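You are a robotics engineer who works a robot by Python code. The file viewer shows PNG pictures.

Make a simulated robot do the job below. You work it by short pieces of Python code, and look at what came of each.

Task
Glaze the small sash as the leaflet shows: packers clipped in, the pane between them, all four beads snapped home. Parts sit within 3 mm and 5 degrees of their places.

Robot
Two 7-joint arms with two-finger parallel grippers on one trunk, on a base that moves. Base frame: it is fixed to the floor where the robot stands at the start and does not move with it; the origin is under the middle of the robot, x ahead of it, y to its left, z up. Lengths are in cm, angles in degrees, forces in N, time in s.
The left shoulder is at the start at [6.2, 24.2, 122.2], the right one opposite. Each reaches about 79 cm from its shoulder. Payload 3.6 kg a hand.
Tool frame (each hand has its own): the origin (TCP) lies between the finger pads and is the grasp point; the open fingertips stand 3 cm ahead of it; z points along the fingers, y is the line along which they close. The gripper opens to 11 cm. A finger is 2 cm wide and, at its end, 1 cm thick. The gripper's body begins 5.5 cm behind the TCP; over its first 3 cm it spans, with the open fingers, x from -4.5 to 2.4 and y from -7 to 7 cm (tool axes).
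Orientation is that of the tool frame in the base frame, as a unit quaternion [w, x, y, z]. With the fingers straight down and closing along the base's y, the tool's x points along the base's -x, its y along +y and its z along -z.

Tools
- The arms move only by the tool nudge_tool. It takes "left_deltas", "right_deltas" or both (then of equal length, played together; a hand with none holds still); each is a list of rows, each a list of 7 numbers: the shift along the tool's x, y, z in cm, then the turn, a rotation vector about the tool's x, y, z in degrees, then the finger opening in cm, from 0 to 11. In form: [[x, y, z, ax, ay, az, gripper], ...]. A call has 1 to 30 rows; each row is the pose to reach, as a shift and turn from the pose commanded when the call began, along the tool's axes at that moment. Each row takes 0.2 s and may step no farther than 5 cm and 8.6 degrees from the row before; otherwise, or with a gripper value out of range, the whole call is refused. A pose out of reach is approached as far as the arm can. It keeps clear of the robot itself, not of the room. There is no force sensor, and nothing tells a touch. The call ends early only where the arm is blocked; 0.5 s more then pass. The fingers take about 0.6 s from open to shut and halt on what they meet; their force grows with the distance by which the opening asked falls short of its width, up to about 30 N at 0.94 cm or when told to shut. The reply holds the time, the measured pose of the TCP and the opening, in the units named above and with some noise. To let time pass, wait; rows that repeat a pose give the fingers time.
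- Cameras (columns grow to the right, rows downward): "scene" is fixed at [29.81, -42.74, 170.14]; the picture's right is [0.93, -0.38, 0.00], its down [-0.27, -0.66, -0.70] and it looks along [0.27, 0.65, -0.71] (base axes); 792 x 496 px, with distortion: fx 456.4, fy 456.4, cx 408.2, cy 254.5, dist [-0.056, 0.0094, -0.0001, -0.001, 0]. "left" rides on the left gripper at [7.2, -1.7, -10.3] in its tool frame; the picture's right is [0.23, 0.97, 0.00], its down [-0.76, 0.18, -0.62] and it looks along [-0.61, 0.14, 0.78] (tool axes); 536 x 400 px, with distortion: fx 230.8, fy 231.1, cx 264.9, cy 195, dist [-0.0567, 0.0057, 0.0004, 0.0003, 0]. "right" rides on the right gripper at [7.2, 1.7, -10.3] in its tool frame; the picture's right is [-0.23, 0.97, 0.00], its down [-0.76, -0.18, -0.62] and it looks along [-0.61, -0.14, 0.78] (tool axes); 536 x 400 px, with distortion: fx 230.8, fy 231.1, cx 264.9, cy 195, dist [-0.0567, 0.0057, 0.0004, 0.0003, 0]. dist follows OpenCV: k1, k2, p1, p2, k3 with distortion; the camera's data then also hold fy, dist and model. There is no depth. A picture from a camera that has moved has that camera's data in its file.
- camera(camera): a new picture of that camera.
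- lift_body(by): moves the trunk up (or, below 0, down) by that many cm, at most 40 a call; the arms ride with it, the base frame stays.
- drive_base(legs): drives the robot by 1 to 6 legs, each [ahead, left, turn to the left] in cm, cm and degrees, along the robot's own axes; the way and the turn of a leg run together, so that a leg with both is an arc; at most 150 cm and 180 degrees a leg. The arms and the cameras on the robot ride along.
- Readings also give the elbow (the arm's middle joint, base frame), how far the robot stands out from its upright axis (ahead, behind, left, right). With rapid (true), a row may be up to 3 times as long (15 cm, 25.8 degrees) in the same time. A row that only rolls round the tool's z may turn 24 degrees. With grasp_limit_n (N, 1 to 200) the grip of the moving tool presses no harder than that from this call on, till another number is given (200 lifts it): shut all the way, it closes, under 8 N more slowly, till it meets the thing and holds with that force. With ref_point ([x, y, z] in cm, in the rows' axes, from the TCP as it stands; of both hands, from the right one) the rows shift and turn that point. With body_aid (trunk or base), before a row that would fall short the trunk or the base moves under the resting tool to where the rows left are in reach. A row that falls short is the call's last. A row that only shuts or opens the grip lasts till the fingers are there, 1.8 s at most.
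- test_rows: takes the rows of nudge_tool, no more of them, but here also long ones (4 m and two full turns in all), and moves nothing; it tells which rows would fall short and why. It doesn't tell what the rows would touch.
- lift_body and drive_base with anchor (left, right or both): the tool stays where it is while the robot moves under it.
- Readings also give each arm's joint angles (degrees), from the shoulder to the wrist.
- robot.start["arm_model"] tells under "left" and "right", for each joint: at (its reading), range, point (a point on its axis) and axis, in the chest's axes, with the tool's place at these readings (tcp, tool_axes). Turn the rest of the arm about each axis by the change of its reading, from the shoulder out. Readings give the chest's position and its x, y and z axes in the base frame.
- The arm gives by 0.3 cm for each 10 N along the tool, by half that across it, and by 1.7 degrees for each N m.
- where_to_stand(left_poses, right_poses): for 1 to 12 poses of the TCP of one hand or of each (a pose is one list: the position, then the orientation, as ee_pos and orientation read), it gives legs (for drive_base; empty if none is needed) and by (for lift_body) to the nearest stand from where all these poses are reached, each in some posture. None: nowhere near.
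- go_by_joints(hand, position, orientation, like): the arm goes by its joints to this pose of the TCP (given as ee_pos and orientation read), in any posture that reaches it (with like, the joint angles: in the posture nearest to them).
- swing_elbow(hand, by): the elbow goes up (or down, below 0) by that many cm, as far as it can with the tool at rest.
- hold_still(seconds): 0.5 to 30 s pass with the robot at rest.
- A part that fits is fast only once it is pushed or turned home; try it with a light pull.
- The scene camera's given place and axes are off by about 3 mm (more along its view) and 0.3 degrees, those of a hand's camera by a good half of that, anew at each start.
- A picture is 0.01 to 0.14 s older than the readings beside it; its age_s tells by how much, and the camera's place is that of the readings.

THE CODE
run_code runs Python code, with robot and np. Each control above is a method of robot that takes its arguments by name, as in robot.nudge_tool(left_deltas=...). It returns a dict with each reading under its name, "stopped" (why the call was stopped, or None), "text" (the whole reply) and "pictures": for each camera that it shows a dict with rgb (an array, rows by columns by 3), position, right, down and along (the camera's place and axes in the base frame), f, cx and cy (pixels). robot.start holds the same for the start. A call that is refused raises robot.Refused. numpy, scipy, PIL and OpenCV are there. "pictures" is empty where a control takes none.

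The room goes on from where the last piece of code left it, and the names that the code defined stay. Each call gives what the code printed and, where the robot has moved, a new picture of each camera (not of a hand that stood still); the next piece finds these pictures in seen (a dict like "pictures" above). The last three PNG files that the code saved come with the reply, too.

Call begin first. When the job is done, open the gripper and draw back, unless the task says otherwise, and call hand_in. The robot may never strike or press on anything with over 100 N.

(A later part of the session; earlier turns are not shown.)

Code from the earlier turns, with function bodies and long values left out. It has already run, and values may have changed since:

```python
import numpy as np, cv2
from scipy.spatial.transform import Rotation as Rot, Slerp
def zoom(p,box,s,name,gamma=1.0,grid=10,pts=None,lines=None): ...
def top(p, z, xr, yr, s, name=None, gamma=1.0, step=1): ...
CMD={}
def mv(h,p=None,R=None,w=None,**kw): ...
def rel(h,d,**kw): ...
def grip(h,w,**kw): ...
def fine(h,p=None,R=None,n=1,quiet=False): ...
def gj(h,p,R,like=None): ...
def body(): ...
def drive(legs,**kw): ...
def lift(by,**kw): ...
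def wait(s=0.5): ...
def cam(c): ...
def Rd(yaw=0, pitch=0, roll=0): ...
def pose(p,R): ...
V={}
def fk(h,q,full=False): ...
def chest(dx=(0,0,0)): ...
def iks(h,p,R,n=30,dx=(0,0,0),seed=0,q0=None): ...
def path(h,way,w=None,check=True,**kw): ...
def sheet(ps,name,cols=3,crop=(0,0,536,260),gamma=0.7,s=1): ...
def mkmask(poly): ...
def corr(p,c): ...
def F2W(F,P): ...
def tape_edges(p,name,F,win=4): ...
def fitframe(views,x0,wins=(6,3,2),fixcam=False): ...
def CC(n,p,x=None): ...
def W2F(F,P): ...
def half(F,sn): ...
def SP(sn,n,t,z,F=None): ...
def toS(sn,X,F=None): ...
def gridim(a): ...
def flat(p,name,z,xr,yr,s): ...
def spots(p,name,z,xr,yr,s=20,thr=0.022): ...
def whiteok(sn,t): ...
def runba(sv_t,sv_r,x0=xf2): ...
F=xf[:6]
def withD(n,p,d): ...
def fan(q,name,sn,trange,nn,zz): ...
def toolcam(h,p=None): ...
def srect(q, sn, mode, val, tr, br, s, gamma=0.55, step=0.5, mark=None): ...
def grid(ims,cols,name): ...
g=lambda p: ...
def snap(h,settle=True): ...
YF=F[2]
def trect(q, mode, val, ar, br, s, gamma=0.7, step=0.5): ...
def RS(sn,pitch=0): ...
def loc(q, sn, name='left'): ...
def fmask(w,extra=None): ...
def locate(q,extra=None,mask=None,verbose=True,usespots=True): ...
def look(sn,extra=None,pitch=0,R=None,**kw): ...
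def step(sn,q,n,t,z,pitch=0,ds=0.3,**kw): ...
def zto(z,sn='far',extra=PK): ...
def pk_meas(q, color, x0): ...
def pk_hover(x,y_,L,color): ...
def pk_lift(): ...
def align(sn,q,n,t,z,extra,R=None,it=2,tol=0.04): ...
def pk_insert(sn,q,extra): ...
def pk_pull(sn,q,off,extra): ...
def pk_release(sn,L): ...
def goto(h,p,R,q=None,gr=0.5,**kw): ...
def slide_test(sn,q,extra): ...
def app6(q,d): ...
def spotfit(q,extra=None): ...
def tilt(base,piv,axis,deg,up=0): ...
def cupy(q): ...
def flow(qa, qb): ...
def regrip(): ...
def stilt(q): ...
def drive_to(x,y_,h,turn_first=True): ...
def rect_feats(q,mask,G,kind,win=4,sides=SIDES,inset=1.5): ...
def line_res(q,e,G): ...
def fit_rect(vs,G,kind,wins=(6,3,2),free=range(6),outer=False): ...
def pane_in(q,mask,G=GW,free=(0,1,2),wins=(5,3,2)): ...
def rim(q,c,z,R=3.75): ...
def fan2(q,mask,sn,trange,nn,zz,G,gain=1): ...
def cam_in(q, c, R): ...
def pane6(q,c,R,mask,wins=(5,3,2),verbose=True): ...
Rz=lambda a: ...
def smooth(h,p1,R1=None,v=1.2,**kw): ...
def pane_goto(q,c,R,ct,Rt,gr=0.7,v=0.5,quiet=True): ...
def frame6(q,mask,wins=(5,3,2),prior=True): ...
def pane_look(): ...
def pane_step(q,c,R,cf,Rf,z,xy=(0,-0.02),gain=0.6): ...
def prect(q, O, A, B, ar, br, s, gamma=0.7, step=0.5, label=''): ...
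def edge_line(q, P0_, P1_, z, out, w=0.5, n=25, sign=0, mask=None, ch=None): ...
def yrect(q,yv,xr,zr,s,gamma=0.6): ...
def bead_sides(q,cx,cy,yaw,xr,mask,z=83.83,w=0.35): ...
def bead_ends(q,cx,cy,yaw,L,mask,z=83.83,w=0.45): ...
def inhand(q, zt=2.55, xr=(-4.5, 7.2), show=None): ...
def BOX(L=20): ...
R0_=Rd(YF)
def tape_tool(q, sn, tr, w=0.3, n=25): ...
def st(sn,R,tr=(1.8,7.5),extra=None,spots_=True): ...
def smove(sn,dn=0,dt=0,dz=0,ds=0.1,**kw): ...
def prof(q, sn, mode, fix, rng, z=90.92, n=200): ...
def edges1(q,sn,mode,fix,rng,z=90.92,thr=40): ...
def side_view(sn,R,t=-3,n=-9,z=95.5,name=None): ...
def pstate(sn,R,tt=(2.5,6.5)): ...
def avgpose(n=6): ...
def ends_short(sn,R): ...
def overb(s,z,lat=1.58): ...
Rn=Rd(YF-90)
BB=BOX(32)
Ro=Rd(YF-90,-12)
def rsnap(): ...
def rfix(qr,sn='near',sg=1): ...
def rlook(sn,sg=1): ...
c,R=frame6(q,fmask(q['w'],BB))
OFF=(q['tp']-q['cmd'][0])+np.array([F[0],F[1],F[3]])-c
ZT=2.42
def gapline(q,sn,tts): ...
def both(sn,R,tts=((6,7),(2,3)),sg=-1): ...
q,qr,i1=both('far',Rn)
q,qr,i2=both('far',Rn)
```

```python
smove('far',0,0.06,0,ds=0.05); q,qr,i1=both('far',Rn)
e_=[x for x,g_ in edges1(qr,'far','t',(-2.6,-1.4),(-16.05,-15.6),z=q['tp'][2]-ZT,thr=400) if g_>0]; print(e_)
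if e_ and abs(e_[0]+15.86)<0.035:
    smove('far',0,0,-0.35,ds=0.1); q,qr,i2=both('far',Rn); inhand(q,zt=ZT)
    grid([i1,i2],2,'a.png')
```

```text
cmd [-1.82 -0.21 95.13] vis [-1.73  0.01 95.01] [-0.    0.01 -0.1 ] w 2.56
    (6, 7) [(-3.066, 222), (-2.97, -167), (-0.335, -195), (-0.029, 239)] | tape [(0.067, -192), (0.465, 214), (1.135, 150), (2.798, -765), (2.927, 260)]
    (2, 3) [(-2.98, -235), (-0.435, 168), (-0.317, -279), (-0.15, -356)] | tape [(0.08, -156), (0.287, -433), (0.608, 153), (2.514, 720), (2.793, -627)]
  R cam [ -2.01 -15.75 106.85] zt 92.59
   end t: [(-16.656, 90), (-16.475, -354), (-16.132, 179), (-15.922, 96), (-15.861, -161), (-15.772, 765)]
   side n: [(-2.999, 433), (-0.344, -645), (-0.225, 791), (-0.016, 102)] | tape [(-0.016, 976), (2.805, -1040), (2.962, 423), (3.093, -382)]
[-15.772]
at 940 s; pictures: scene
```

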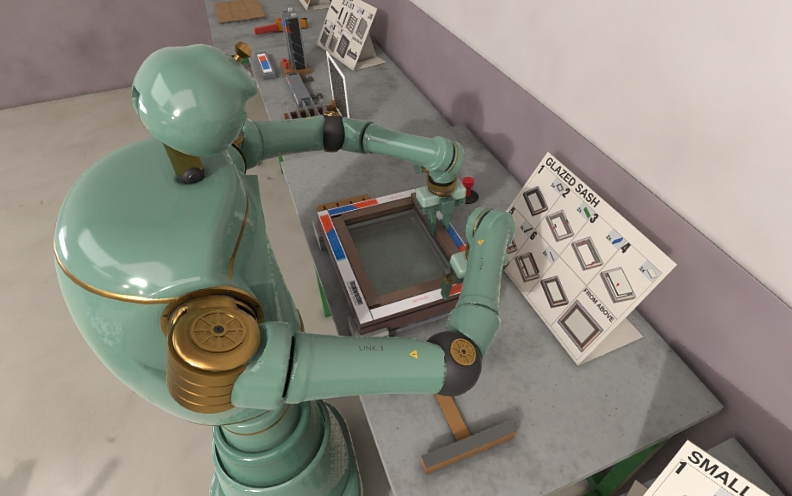

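```python
def rend(sn,zt,sg=-1):
    qr=rfix(CC('right',cam('right')),sn,sg)
    e=[x for x in edges1(qr,sn,'t',(-2.6,-1.4),sorted((sg*15.55,sg*16.05)),z=zt,thr=300) if x[1]*sg<0]
    n=[x for x in edges1(qr,sn,'n',sorted((sg*13.1,sg*13.8)),(-3.3,-2.7),z=zt,thr=150) if x[1]>0]
    return max(e,key=lambda x:abs(x[1]))[0],(max(n,key=lambda x:abs(x[1]))[0] if n else None)
for i in range(6):
    t_,n_=rend('far',92.59); print(t_,n_)
    if abs(t_+15.865)<0.03: break
    smove('far',0,0.5*(-15.865-t_),0,ds=0.05); wait()
t_,n_=rend('far',92.59); print(t_,n_)
if abs(t_+15.865)<0.04:
    smove('far',0,0,-0.35,ds=0.1); q,qr,i2=both('far',Rn); inhand(q,zt=ZT)
    grid([i1,i2],2,'a.png')
```

```text
-15.772 -3.001
-15.883 -2.988
-15.883 -2.987
  cmd [-1.82 -0.26 94.78] vis [-1.7  -0.02 94.82] [-0.07  0.04 -0.05] w 2.56
    (6, 7) [(-3.021, 267), (-2.927, -155), (-0.317, -286), (-0.187, 121)] | tape [(0.041, -272), (0.462, 220), (1.12, 157), (2.89, -783), (3.019, 268)]
    (2, 3) [(-2.936, -223), (-0.294, -235), (-0.034, -416)] | tape [(0.03, -152), (0.361, -463), (2.608, 729), (2.889, -624), (3.026, 160)]
  R cam [ -2.01 -15.75 106.85] zt 92.40
   end t: [(-16.491, -408), (-16.141, 174), (-15.851, 637)]
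   side n: [(-3.023, 424), (-0.384, -628), (-0.206, 757)] | tape [(-0.015, 1007), (2.805, -1067), (2.969, 428), (3.092, -426)]
side 1 y at x=0 1.386 at x=7 1.375 slope deg -0.08 sd 0.039
side -1 y at x=0 -1.283 at x=7 -1.297 slope deg -0.12 sd 0.024
at 943 s; pictures: scene, left, a.png
```

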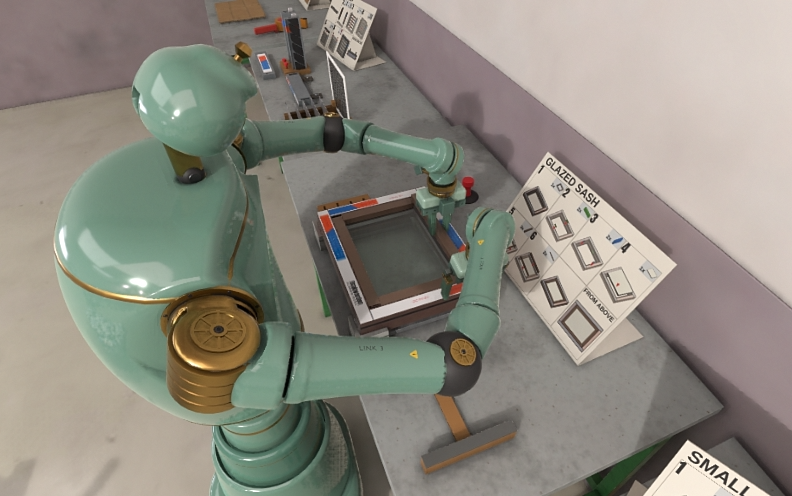

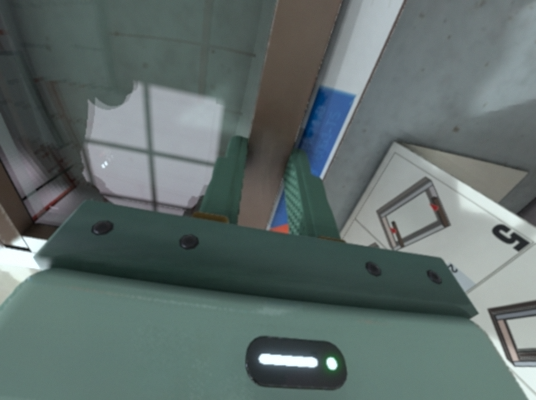

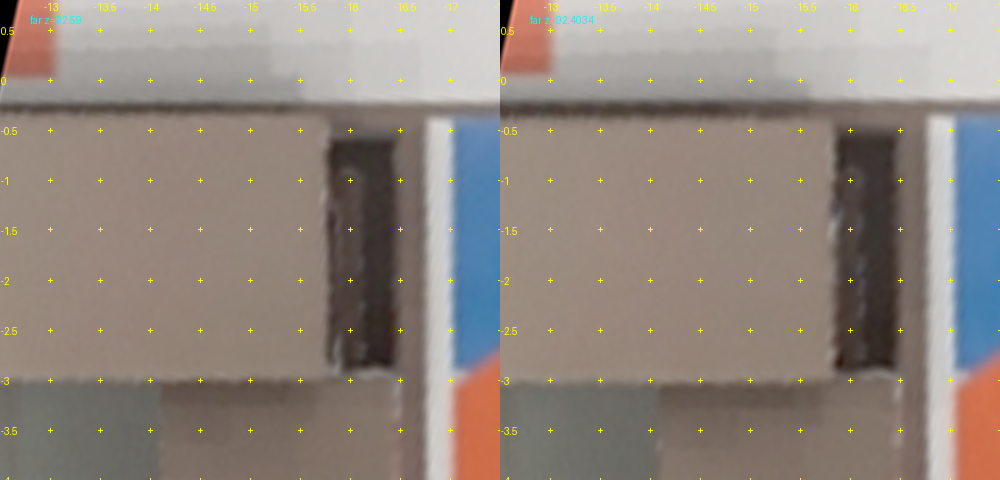

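```python
smove('far',0,0,-0.4,ds=0.1); q,qr,i1=both('far',Rn); inhand(q,zt=ZT); print(avgpose(3))
grid([i1],1,'a.png')
```

```text
cmd [-1.82 -0.26 94.38] vis [-1.76 -0.08 94.31] [-0.09 -0.   -0.03] w 2.56
    (6, 7) [(-3.074, 137), (-0.353, -630), (-0.24, 446), (-0.041, 241)] | tape [(-0.12, -579), (0.004, 417), (0.275, 224), (2.801, -807), (2.928, 269)]
    (2, 3) [(-3.004, -158), (-0.356, -490), (-0.231, 383)] | tape [(-0.128, -463), (0.006, 435), (0.289, -505), (0.583, 165), (2.523, 759), (2.804, -674), (2.942, 152)]
  R cam [ -2.   -15.75 106.85] zt 91.89
   end t: [(-16.518, -436), (-16.156, 219), (-16.077, -98), (-15.884, 658)]
   side n: [(-3.061, 437), (-0.396, -663), (-0.125, 101)] | tape [(-0.015, 1058), (2.805, -1092), (2.971, 446), (3.093, -440)]
side 1 y at x=0 1.351 at x=7 1.411 slope deg 0.49 sd 0.052
side -1 y at x=0 -1.320 at x=7 -1.286 slope deg 0.28 sd 0.023
[69.65 33.97 94.36]
at 946 s; pictures: scene, left, a.png
```

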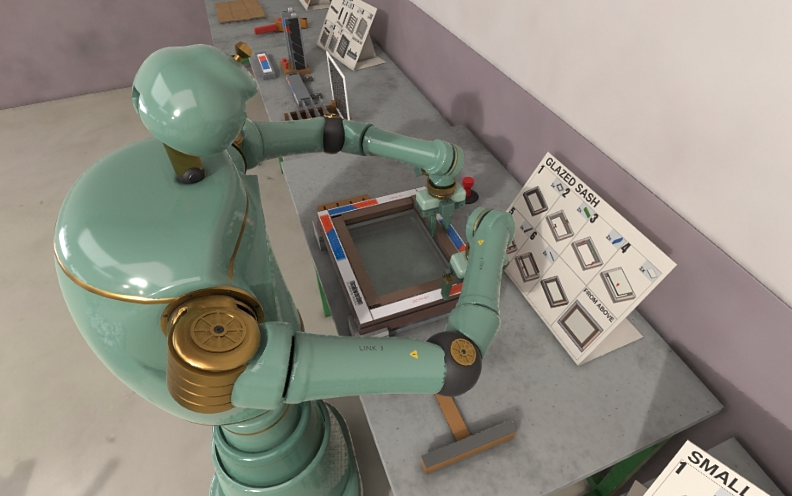

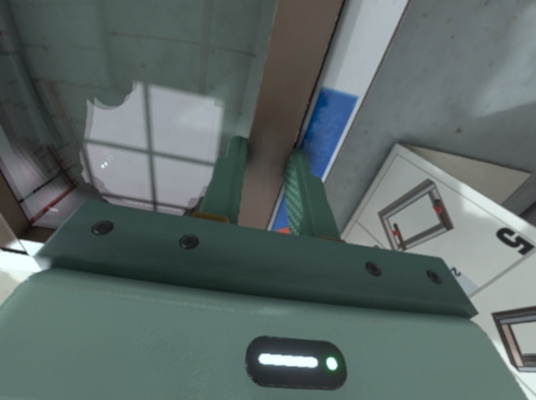

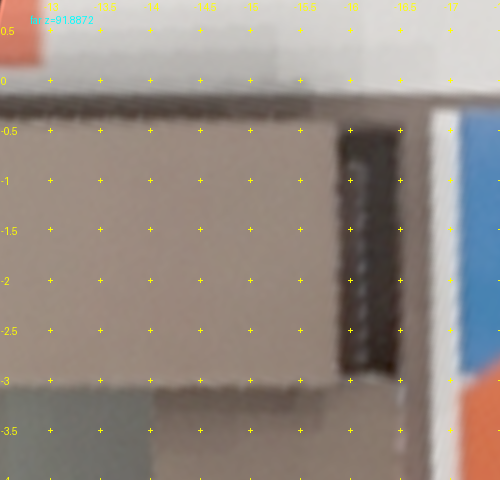

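```python
smove('far',0.03,0,-0.33,ds=0.1); q,qr,i0=both('far',Rn)
grip('left',3.3); wait(0.5)
smove('far',0.1,0,1.2,ds=0.5); grip('left',0,grasp_limit_n=200,quiet=True)
def rlook(sn,sg=1):
    qr=rfix(CC('right',cam('right')),sn,sg)
    print('   end t:',edges1(qr,sn,'t',(-2.6,-1.4),sorted((sg*15.4,sg*16.7)),thr=80))
    print('   side n:',edges1(qr,sn,'n',sorted((sg*13.0,sg*13.7)),(-3.5,0.2),thr=100))
    return srect(qr,sn,'z',90.92,sorted((sg*12.5,sg*17.5)),(-4,0.8),100)
i1=rlook('far',-1)
mv('left',np.r_[CMD['left'][0][:2],94.4],ds=0.2,quiet=True); q=pstate('far',Rn)
grid([i0,i1,srect(q,'far','z',90.92,(1,8),(-4,0.8),100)],3,'a.png')
```

```text
cmd [-1.79 -0.26 94.05] vis [-1.75 -0.   93.95] [-0.13 -0.18 -0.03] w 2.56
    (6, 7) [(-3.061, 133), (-0.346, -561), (-0.17, 556)] | tape [(-0.014, 525), (0.07, 169), (2.783, -835), (2.903, 312)]
    (2, 3) [(-3.005, -162), (-0.334, -470), (-0.177, 532)] | tape [(-0.023, 543), (0.283, -609), (2.506, 754), (2.784, -660), (2.912, 204)]
  R cam [ -2.01 -15.77 106.85] zt 91.53
   end t: [(-16.541, -477), (-16.171, 257), (-16.088, -98), (-15.816, 649)]
   side n: [(-3.045, 453), (-0.375, -666), (-0.252, 114), (-0.094, 1050)] | tape [(-0.015, 1173), (2.805, -1174), (2.963, 440), (3.093, -393)]
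left t 948.1 pos [69.74 34.13 94.11] err [0.11 0.28 0.06] rot err [ 0.   -0.    0.04] w 3.28 elb [49.49, 54.87, 112.81] q [71.7, 35.3, -71.1, 85.9, 106.9, -112.9, -2.3]
   end t: [(-16.57, -553), (-16.171, 448), (-15.951, -158), (-15.83, 530)]
   side n: [(-3.02, 498), (-0.433, -327), (-0.295, 271), (-0.145, -113), (-0.019, 1433)]
cmd z 94.40 kin [-1.49 -0.1  94.33] vis [-1.62 -0.11 94.34] [ 0.14 -0.11 -0.09] [(-0.417, -370), (-0.296, 287), (-0.014, 885)]
at 952 s; pictures: scene, left
```

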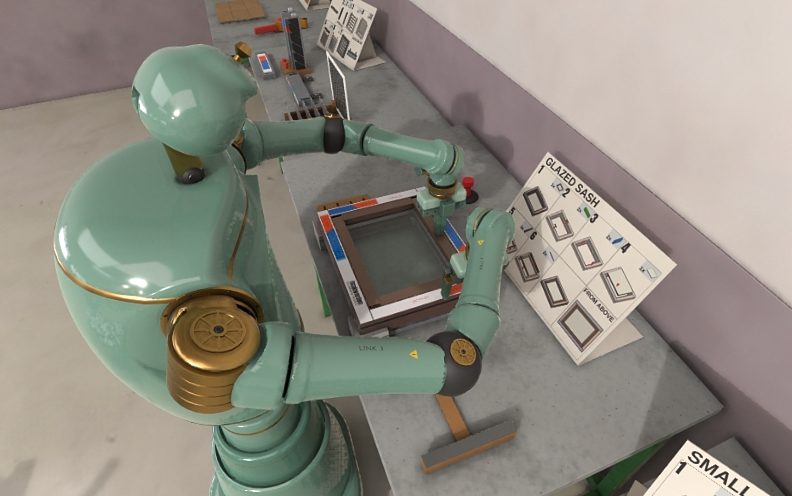

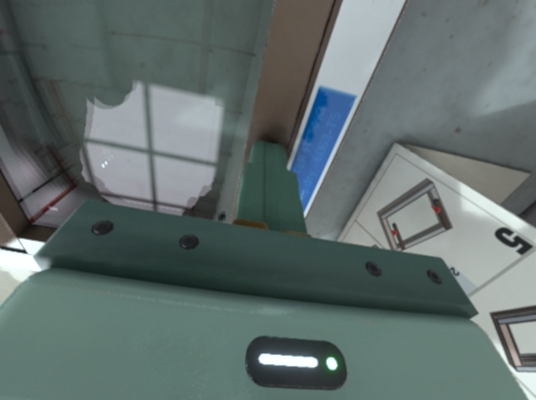

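```python
for z_ in (93.95,93.7,93.45,93.2):
    mv('left',np.r_[CMD['left'][0][:2],z_],ds=0.2,quiet=True); q=pstate('far',Rn); i2=rlook('far',-1)
mv('left',np.r_[CMD['left'][0][:2],94.4],ds=0.3,quiet=True); q=pstate('far',Rn)
mv('left',np.r_[CMD['left'][0][:2],96],ds=0.6,quiet=True); wait(); i3=rlook('far',-1)
grid([i1,i2,i3],3,'c.png')
```

```text
cmd z 93.95 kin [-1.48 -0.13 94.03] vis [-1.56 -0.13 94.01] [ 0.03 -0.12 -0.02] [(-0.398, -293), (-0.288, 209), (-0.014, 853)]
   end t: [(-16.568, -471), (-16.176, 334), (-15.982, -90), (-15.861, 519)]
   side n: [(-2.997, 432), (-0.43, -230), (-0.285, 128), (-0.141, -104), (-0.02, 1297)]
cmd z 93.70 kin [-1.48 -0.13 94.02] vis [-1.57 -0.14 94.02] [-0.09 -0.02 -0.04] [(-0.4, -292), (-0.288, 207), (-0.013, 829)]
   end t: [(-16.569, -508), (-16.167, 338), (-15.983, -110), (-15.862, 521)]
   side n: [(-2.989, 471), (-0.418, -266), (-0.28, 188), (-0.132, -118), (-0.012, 1435), (0.097, -110)]
cmd z 93.45 kin [-1.5  -0.11 94.08] vis [-1.58 -0.11 94.07] [-0.1  -0.09 -0.04] [(-0.403, -295), (-0.289, 222), (-0.014, 845)]
   end t: [(-16.568, -516), (-16.172, 393), (-15.98, -105), (-15.856, 533)]
   side n: [(-2.996, 505), (-0.422, -230), (-0.28, 129), (-0.134, -114), (-0.012, 1441), (0.1, -103)]
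cmd z 93.20 kin [-1.51 -0.11 94.08] vis [-1.6  -0.12 94.08] [-0.28  0.   -0.05] [(-0.402, -305), (-0.289, 216), (-0.014, 853)]
   end t: [(-16.566, -467), (-16.174, 332), (-15.972, -121), (-15.854, 522)]
   side n: [(-2.991, 475), (-0.413, -242), (-0.278, 154), (-0.129, -110), (-0.007, 1403)]
cmd z 94.40 kin [-1.5  -0.11 94.23] vis [-1.59 -0.11 94.22] [ 0.05 -0.07 -0.04] [(-3.042, 92), (-0.404, -293), (-0.287, 214), (-0.013, 811)]
   end t: [(-16.568, -504), (-16.164, 306), (-15.981, -97), (-15.857, 509)]
   side n: [(-2.993, 464), (-0.414, -249), (-0.28, 159), (-0.133, -103), (-0.01, 1352)]
at 959 s; pictures: scene, left, c.png
```

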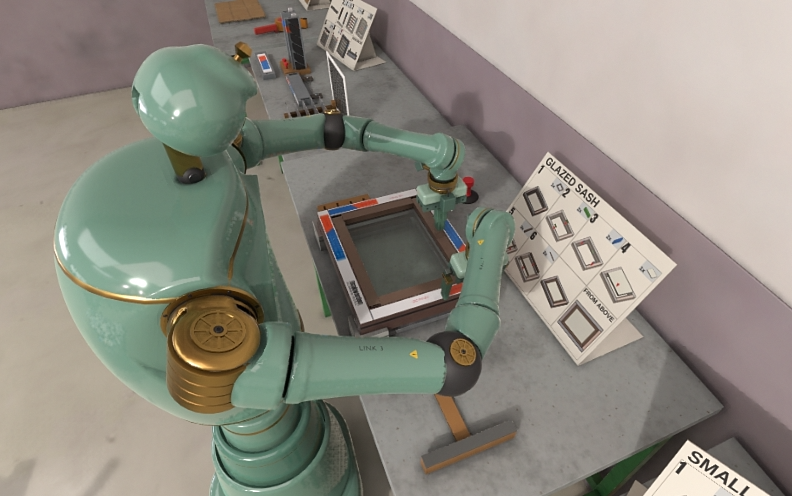

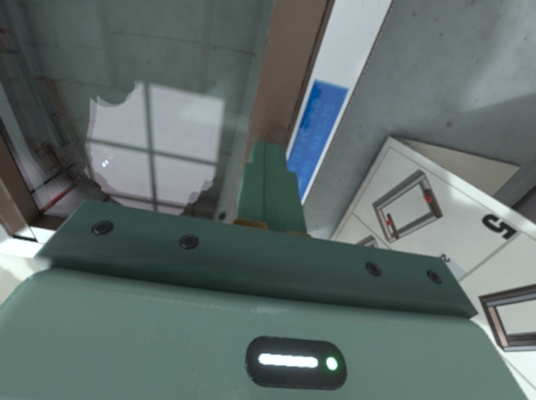

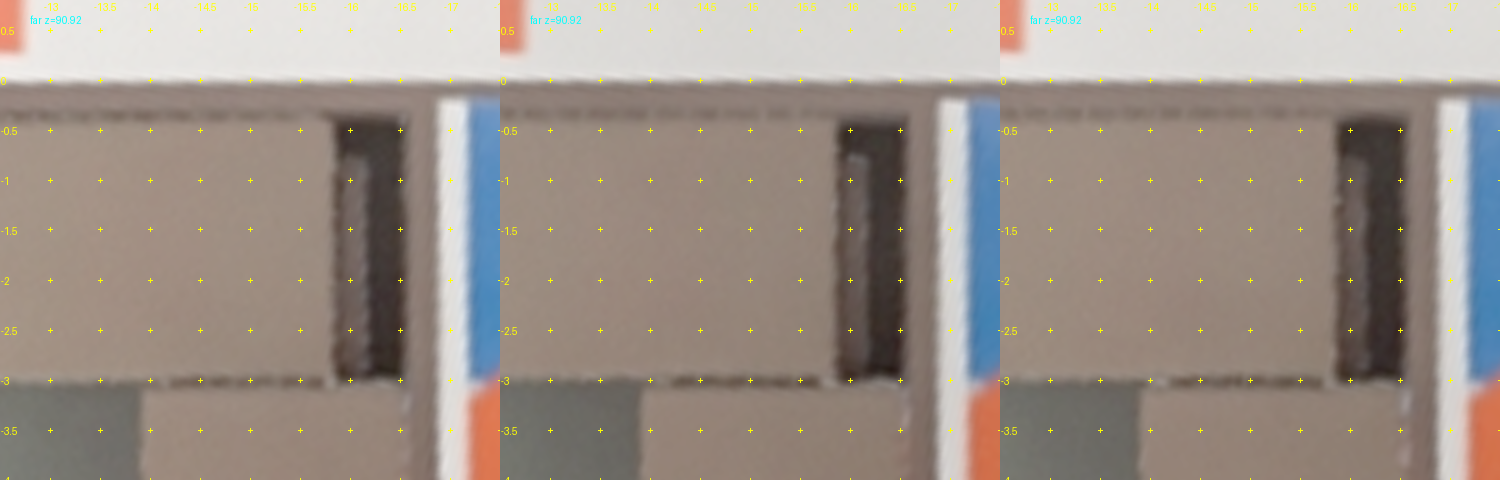

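```python
def pull(sn,R,tt,rsg=None):
    mv('left',SP(sn,0,0,96.5)-OFF,R,ds=2,quiet=True); grip('left',7.6,grasp_limit_n=200,quiet=True)
    q=locate(snap('left'),usespots=False,verbose=False); s=toS(sn,q['tp'])
    e=edges1(q,sn,'n',tt,(-0.3,0.2),thr=300); smove(sn,-s[0],0,0,ds=0.3)
    mv('left',np.r_[CMD['left'][0][:2],92.75-OFF[2]],ds=0.5,quiet=True)
    def look_():
        q=locate(snap('left'),usespots=False,verbose=False)
        print(sn,toS(sn,q['tp']),'w',q['w'],edges1(q,sn,'n',tt,(-3.5,0.15),thr=70))
        if rsg: rlook(sn,rsg)
        return srect(q,sn,'z',90.92,(min(tt[0],-2) if tt[0]<0 else -2,2 if tt[0]<0 else tt[1]),(-4.5,1.5),55)
    i1=look_()
    grip('left',6.5,quiet=True); grip('left',0,grasp_limit_n=2,quiet=True); wait(1.5)
    i2=look_()
    smove(sn,0,0,0.4,ds=0.05); i3=look_()
    grip('left',7.6,grasp_limit_n=200,quiet=True)
    mv('left',np.r_[CMD['left'][0][:2],96.5],ds=0.7,quiet=True)
    return [i1,i2,i3]
grid(pull('far',Rn,(2.5,6.5),rsg=-1),3,'d.png')
```

```text
far [ 0.05  0.07 92.78] w 7.61 [(-3.011, 84), (-0.397, -282), (-0.284, 209), (-0.133, -73), (-0.013, 985)]
   end t: [(-16.568, -522), (-16.166, 328), (-15.858, 458)]
   side n: [(-2.999, 457), (-0.412, -264), (-0.281, 170), (-0.131, -111), (-0.009, 1350)]
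far [-0.04 -0.04 92.79] w 6.0 [(-3.004, 106), (-0.398, -296), (-0.284, 209), (-0.133, -76), (-0.013, 1036)]
   end t: [(-16.563, -486), (-16.18, 450), (-16.093, -109), (-15.971, -83), (-15.844, 492)]
   side n: [(-2.996, 465), (-0.418, -243), (-0.279, 161), (-0.133, -108), (-0.012, 1365)]
far [-0.04 -0.01 93.13] w 5.97 [(-3.014, 109), (-0.402, -262), (-0.285, 167), (-0.14, -71), (-0.012, 997)]
   end t: [(-16.559, -431), (-16.176, 336), (-15.867, 465)]
   side n: [(-3.002, 463), (-0.419, -237), (-0.28, 152), (-0.137, -106), (-0.013, 1291)]
at 979 s; pictures: scene, left, d.png
```

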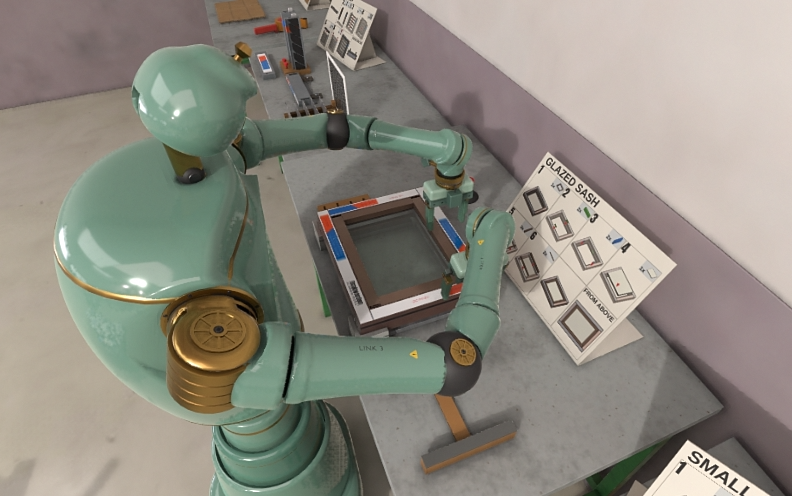

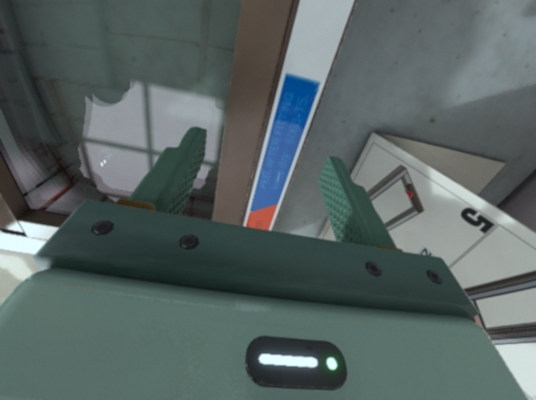

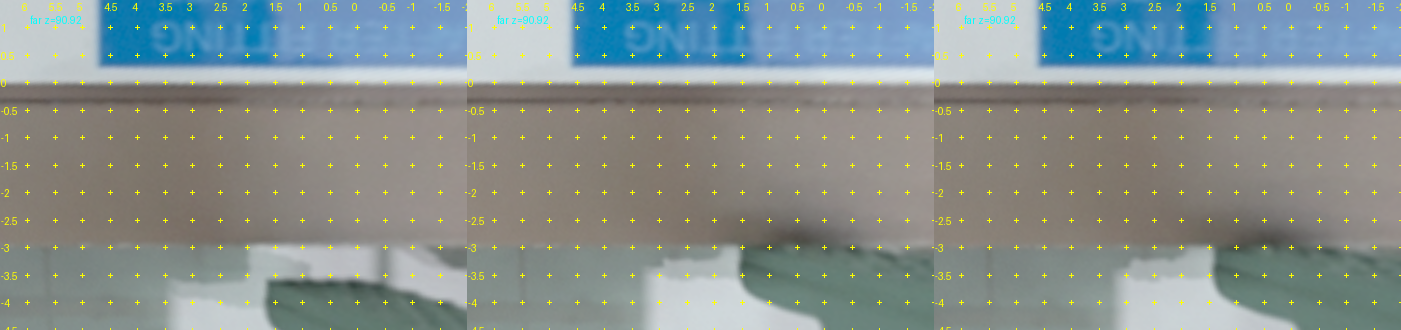

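```python
smooth('right',[66,7,104],Rn,v=2)
smooth('right',[42,-22,112],Rd(-75),v=3)
ims=[]
mv('left',CMD['left'][0]+[0,0,2],ds=1,quiet=True)
smooth('left',SP('near',0,0,98.5)-OFF,Rn,v=2.5)
q=locate(snap('left'),usespots=False,verbose=False); OFF[2]=q['tp'][2]-q['cmd'][0][2]; print(OFF)
ims+=pull('near',Rn,(-6.5,-2.5))
mv('left',CMD['left'][0]+[0,0,2],ds=1,quiet=True)
smooth('left',SP('left',0,0,98.5)-OFF,R0_,v=2.5)
q=locate(snap('left'),usespots=False,verbose=False); OFF[2]=q['tp'][2]-q['cmd'][0][2]; print(OFF)
ims+=pull('left',R0_,(2.5,6.5))
grid(ims,3,'d.png')
```

```text
right t 980.5 pos [ 66.08   7.07 103.93] err [ 0.08  0.07 -0.07] rot err [ 0.24  0.08 -0.12] w 10.99 elb [49.21, -16.37, 120.16] q [89.3, 18.1, -80.4, 83.7, -137.5, 118.9, -69.3]
right t 985.0 pos [ 41.96 -21.74 112.02] err [-0.04  0.26  0.02] rot err [ 0.02 -0.16 -0.46] w 10.99 elb [18.91, -38.37, 124.11] q [97.6, 91.1, -73.0, 135.8, -122.6, 128.5, -109.1]
Traceback (most recent call last):
  File "code163", line 5, in <module>
    smooth('left',SP('near',0,0,98.5)-OFF,Rn,v=2.5)
    ~~~~~~^^^^^^^^^^^^^^^^^^^^^^^^^^^^^^^^^^^^^^^^^
  File "code90", line 5, in smooth
    if not t.startswith('every'): raise RuntimeError(t)
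                                  ^^^^^^^^^^^^^^^^^^^^^
RuntimeError: left hand would fall short: row 1 (row 1: joint 4 at its end (1 is at the shoulder); short by 0.4 cm and 0.0 degrees; the last pose is in reach with the trunk moved by 5.0 cm; with body_aid the robot looks for a place from which the rows are in reach)
at 986 s; pictures: scene, right, left
```

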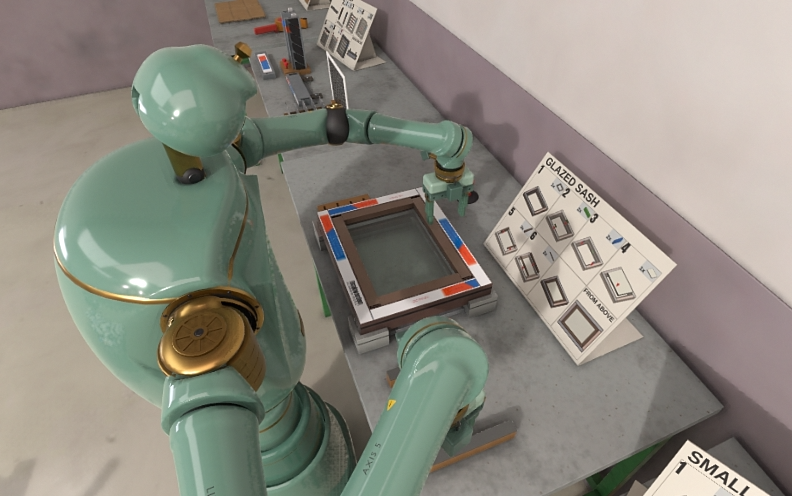

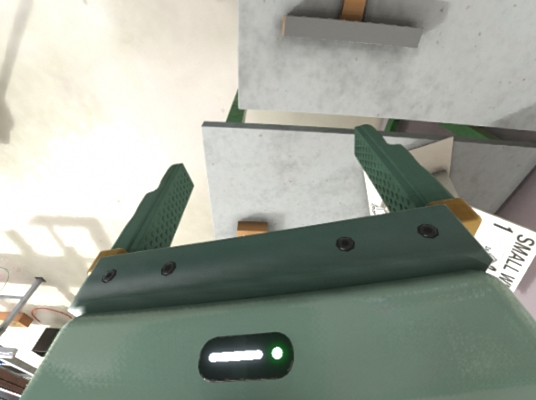

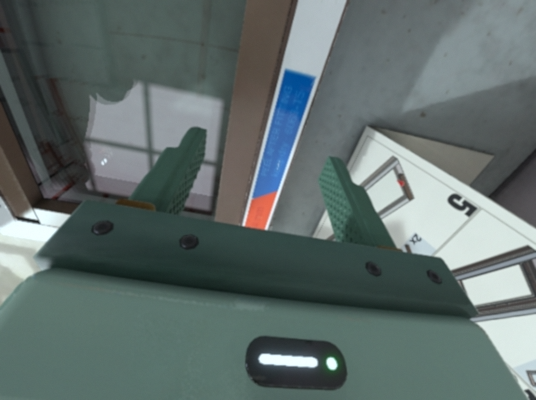

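```python
drive([[-4,0,0]])
ims=[]
def regz():
    q=locate(snap('left'),usespots=False,verbose=False); OFF[2]=q['tp'][2]-q['cmd'][0][2]; print('off',q['tp']-q['cmd'][0])
smooth('left',SP('near',0,0,98.5)-OFF,Rn,v=2.5); regz()
ims+=pull('near',Rn,(-6.5,-2.5))
mv('left',CMD['left'][0]+[0,0,2],ds=1,quiet=True)
smooth('left',SP('left',0,0,98.5)-OFF,R0_,v=2.5); regz()
ims+=pull('left',R0_,(2.5,6.5))
mv('left',CMD['left'][0]+[0,0,2],ds=1,quiet=True)
smooth('left',SP('right',0,0,98.5)-OFF,R0_,v=2.5); regz()
ims+=pull('right',R0_,(-6.5,-2.5))
grid(ims,3,'e.png')
```

```text
base [12.05, 17.82, -4.6] chest [15.68, 17.66, 123.4] [0.1098, -0.0089, 0.9939] out [60.3, 30.5, 46.9, 62.0] travel [-34.7, 41.6]
left t 990.2 pos [45.5  34.45 98.62] err [0.06 0.13 0.01] rot err [0.08 0.08 0.04] w 7.6 elb [41.14, 63.04, 116.15] q [75.3, 52.8, -80.3, 137.2, 114.8, -115.8, 35.2]
off [-0.09  0.1  -0.03]
near [-0.01  0.14 92.71] w 7.6 [(-3.035, 75), (-2.928, -285), (-0.389, -379), (-0.282, 176), (-0.132, -92), (-0.013, 1124)]
near [ 0.05  0.12 92.72] w 6.0 [(-3.036, 79), (-2.925, -281), (-0.389, -379), (-0.28, 182), (-0.133, -87), (-0.013, 1115)]
near [ 0.05  0.17 93.03] w 6.0 [(-3.043, 79), (-2.932, -272), (-0.393, -341), (-0.281, 144), (-0.138, -85), (-0.015, 1079)]
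left t 1017.5 pos [58.48 51.05 98.37] err [-0.15  0.02 -0.16] rot err [ 0.11 -0.    0.16] w 7.62 elb [35.41, 68.4, 119.56] q [78.9, 68.5, -79.2, 106.7, 115.4, -104.8, 74.6]
off [-0.08  0.05 -0.05]
left [-0.    0.22 92.88] w 7.62 [(-3.051, 75), (-2.96, -128), (-0.403, -328), (-0.291, 190), (-0.142, -76), (-0.015, 1126)]
left [-0.04  0.22 92.8 ] w 5.99 [(-3.037, 90), (-2.944, -149), (-0.4, -307), (-0.288, 185), (-0.13, -87), (-0.015, 1111)]
left [-0.05  0.26 93.07] w 6.0 [(-3.042, 86), (-2.951, -145), (-0.402, -311), (-0.29, 210), (-0.135, -103), (-0.015, 1103)]
left t 1041.7 pos [58.04 17.33 98.5 ] err [-0.09  0.11 -0.05] rot err [0.   0.11 0.16] w 7.6 elb [50.08, 45.11, 118.37] q [86.8, 16.4, -88.1, 92.0, 115.8, -108.7, 114.2]
off [-0.03  0.17 -0.09]
right [ 0.01 -0.2  92.86] w 7.6 [(-2.946, -124), (-0.386, -189), (-0.138, -79), (-0.014, 1098)]
right [ 0.05 -0.12 92.75] w 6.0 [(-2.93, -107), (-0.38, -182), (-0.133, -95), (-0.015, 1100)]
right [ 0.05 -0.11 93.04] w 5.99 [(-2.932, -105), (-0.382, -203), (-0.137, -73), (-0.012, 1001)]
at 1061 s; pictures: scene, right, left, e.png
```

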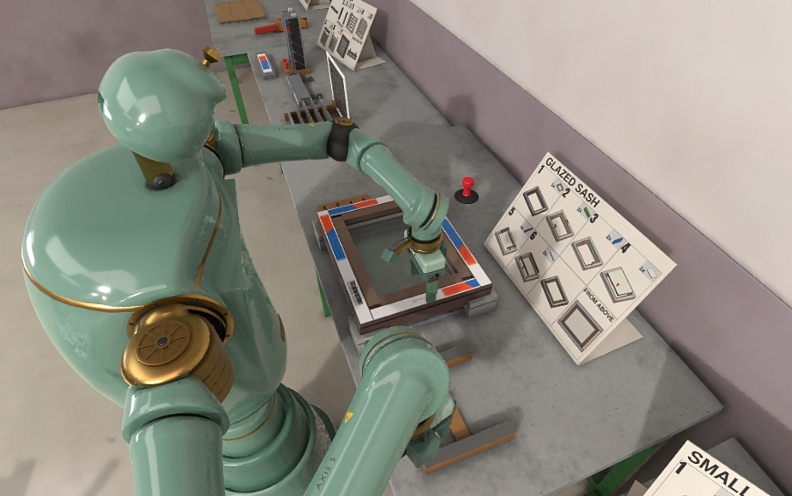

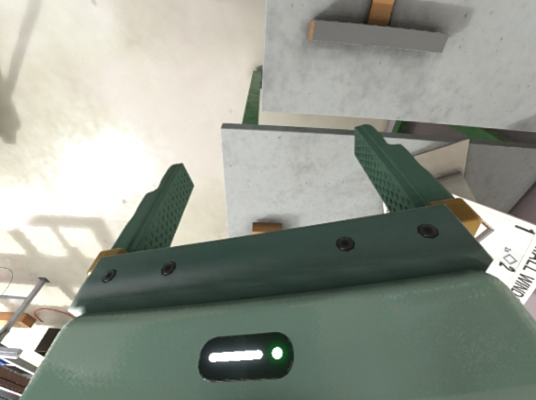

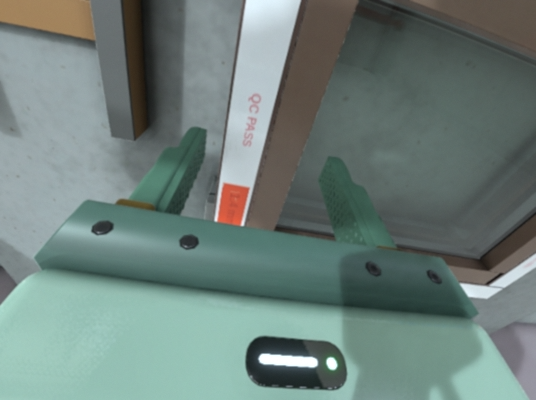

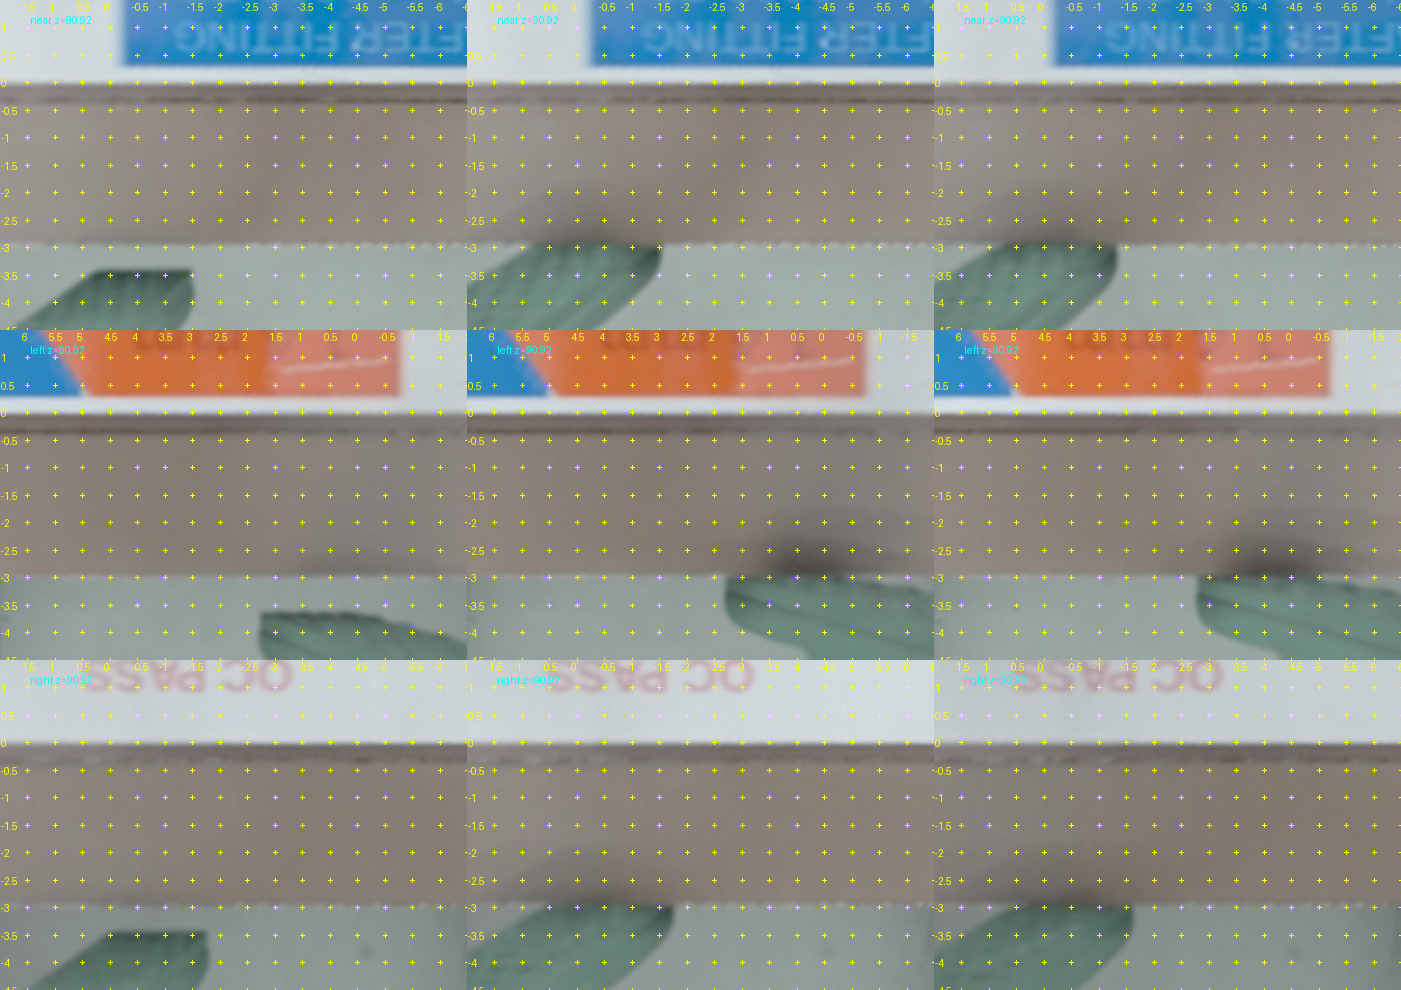

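```python
grip('left',11,quiet=True)
mv('left',CMD['left'][0]+[0,0,4],ds=1.5,quiet=True)
smooth('left',[58.7,44,100],Rd(90+YF-90),v=2.5)
ims=[]
for P_ in ([52.5,50.5,97],[73,50.5,97]):
    smooth('left',P_,R0_,v=2.5); q=locate(snap('left'),usespots=False,verbose=False)
    sn,sg=('near',-1) if P_[0]<60 else ('far',1)
    print(sn,'end',edges1(q,sn,'t',(-2.6,-1.4),sorted((sg*15.5,sg*17.1)),thr=100),'n',edges1(q,sn,'n',sorted((sg*12,sg*13.3)),(-3.4,0.2),thr=90))
    ims.append(srect(q,sn,'z',90.92,sorted((sg*11.5,sg*18)),(-5,1.0),100))
grid(ims,2,'f.png')
smooth('left',[52,35,114],Rd(YF,-8),v=2.5); q=locate(snap('left'),usespots=False,verbose=False); V['final']=q
top(q,90.92,(41,76),(12,56),24,'g.png',gamma=0.75,step=5)
```

```text
left t 1066.0 pos [58.66 43.93 99.82] err [-0.04 -0.07 -0.18] rot err [ 0.11 -0.    0.05] w 10.98 elb [39.32, 65.16, 119.22] q [82.6, 59.8, -80.3, 109.7, 118.2, -110.0, 88.7]
left t 1067.6 pos [52.32 50.64 97.09] err [-0.18  0.14  0.09] rot err [ 0.11 -0.    0.05] w 10.98 elb [31.6, 70.53, 120.03] q [74.6, 76.4, -79.5, 121.0, 111.0, -100.6, 79.6]
near end [(-16.893, -861), (-16.577, -285), (-16.145, 162), (-15.86, 330)] n [(-2.866, 121), (-0.382, -518), (-0.281, 317), (-0.01, 1085)]
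left t 1070.9 pos [72.79 50.45 96.98] err [-0.21 -0.05 -0.02] rot err [ 0.11 -0.   -0.06] w 10.98 elb [45.09, 58.44, 117.24] q [81.2, 42.8, -75.1, 61.7, 112.5, -107.7, 55.7]
far end [(15.868, -288), (16.148, -191), (16.556, 266), (16.889, 812)] n [(-3.305, -134), (-3.0, 204), (-0.441, -318), (-0.304, 256), (-0.017, 808)]
left t 1075.5 pos [ 51.89  35.   113.97] err [-0.11  0.   -0.03] rot err [ 0.18 -0.32  0.15] w 10.98 elb [42.96, 61.02, 129.07] q [111.2, 49.0, -89.3, 116.1, 153.8, -122.6, 115.4]
at 1076 s; pictures: scene, left, f.png, g.png
```

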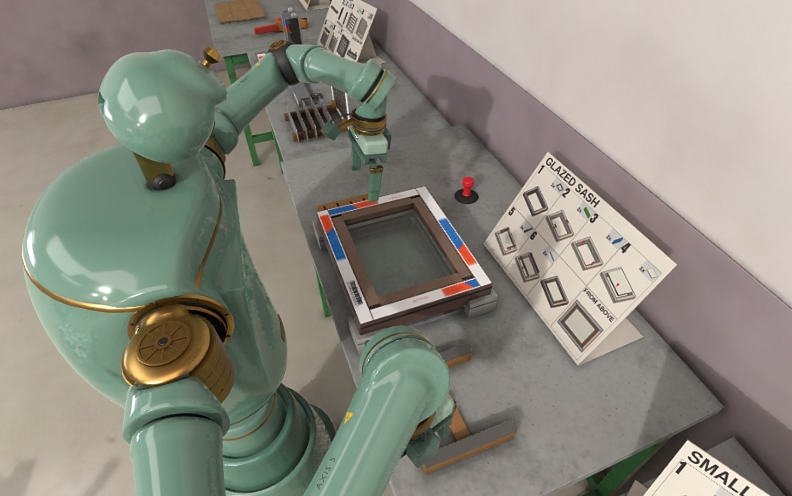

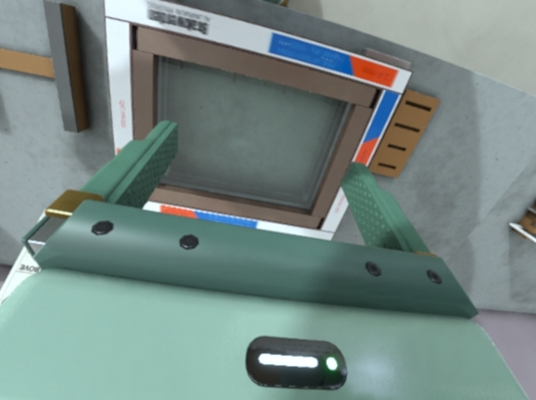

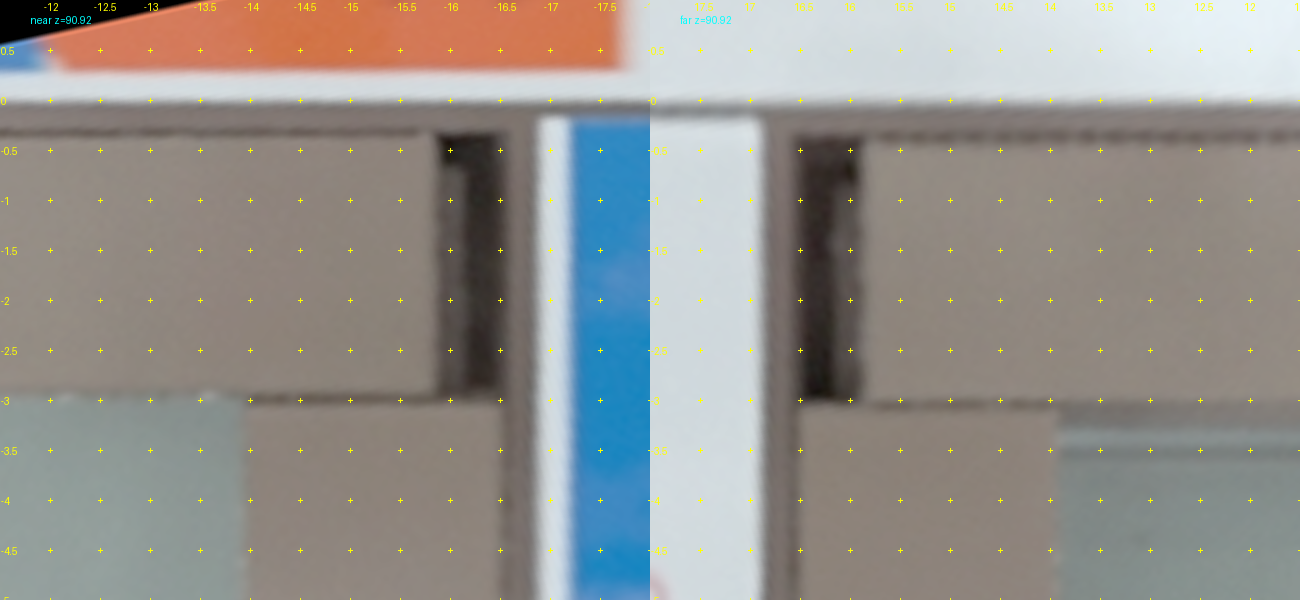

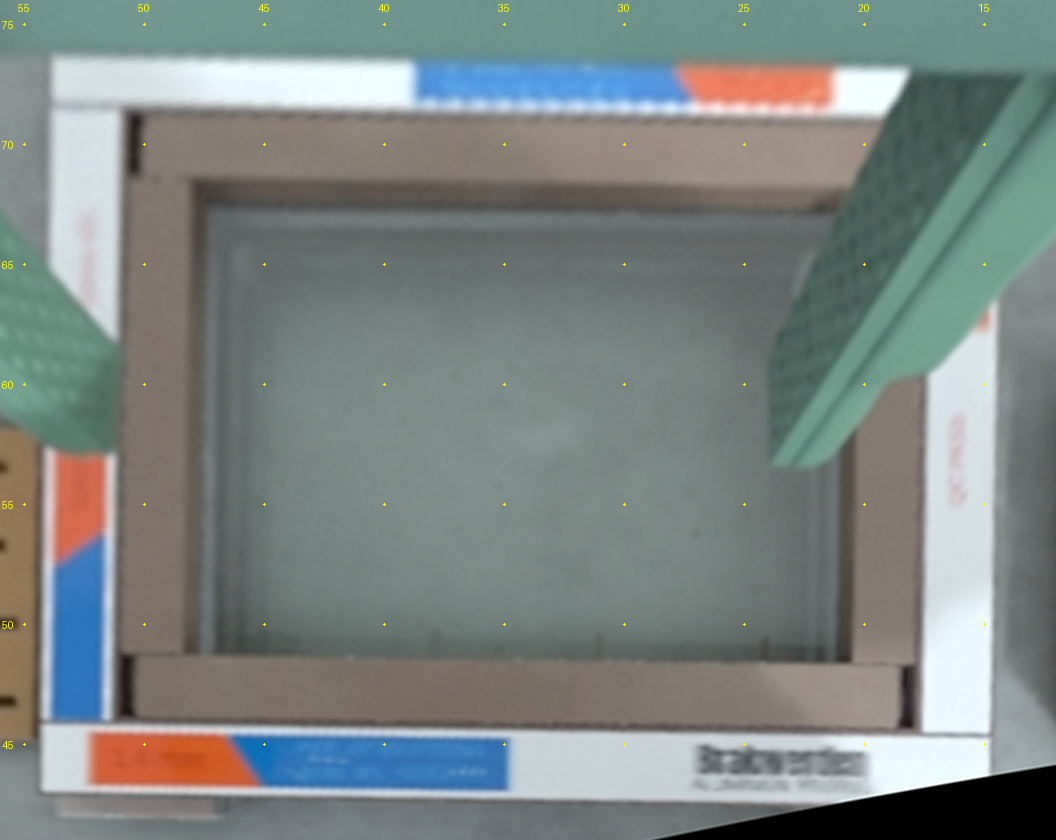

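```python
smooth('left',[50,42,114],Rd(YF),v=2.5)
drive([[-13,0,0]])
wait(1.0)
ps=cam('scene'); zoom(ps,(290,150,540,370),4,'h.png')
```

```text
left t 1077.5 pos [ 49.92  42.09 113.87] err [-0.08  0.09 -0.13] rot err [0.23 0.11 0.05] w 10.98 elb [37.1, 67.31, 127.65] q [112.1, 65.0, -87.2, 127.2, 149.0, -123.8, 110.7]
base [-1.37, 18.9, -4.8] chest [2.85, 18.65, 123.12] [0.1103, -0.0091, 0.9939] out [41.8, 28.6, 57.6, 62.0] travel [-34.6, 41.7]
at 1080 s; pictures: scene, right, left, h.png
```

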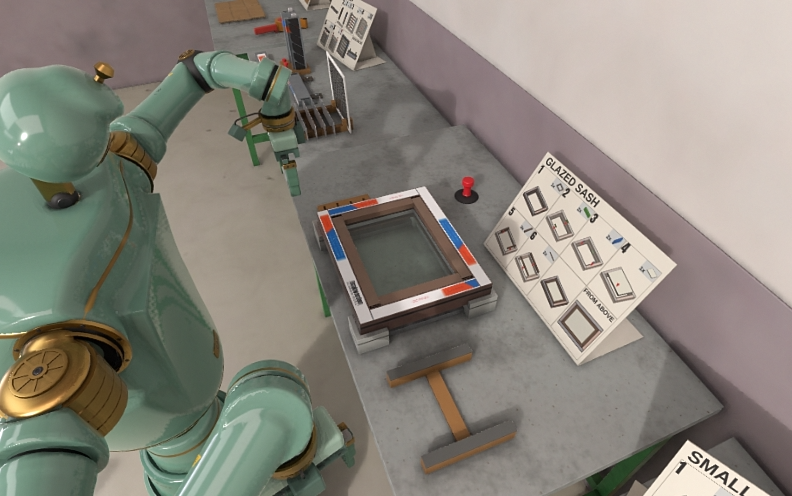

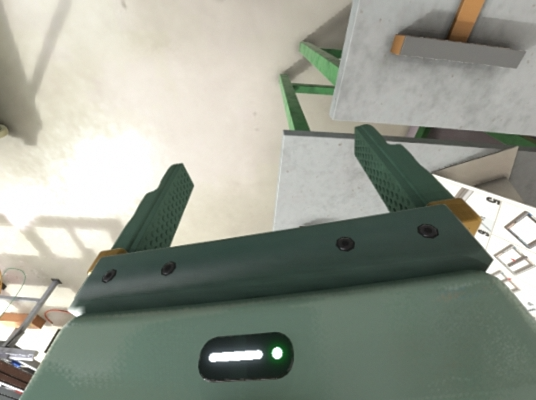

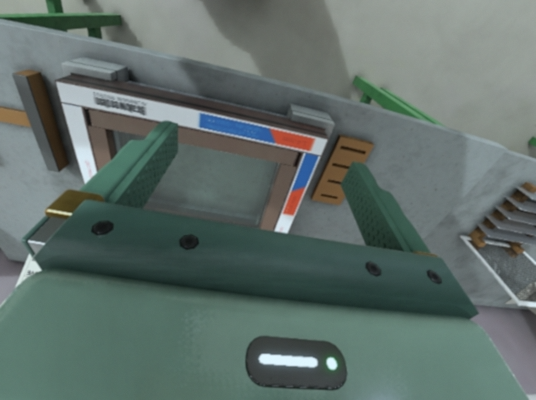

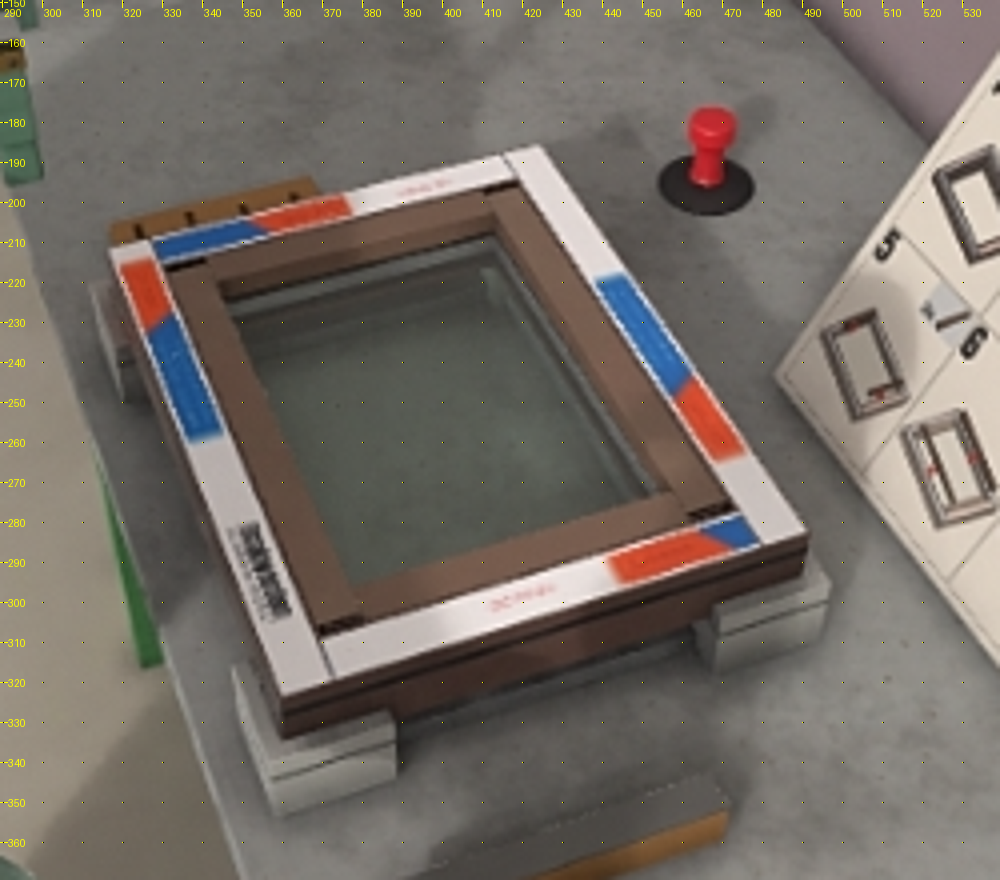

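Request:
hand_in()

```text
Handed in.
```

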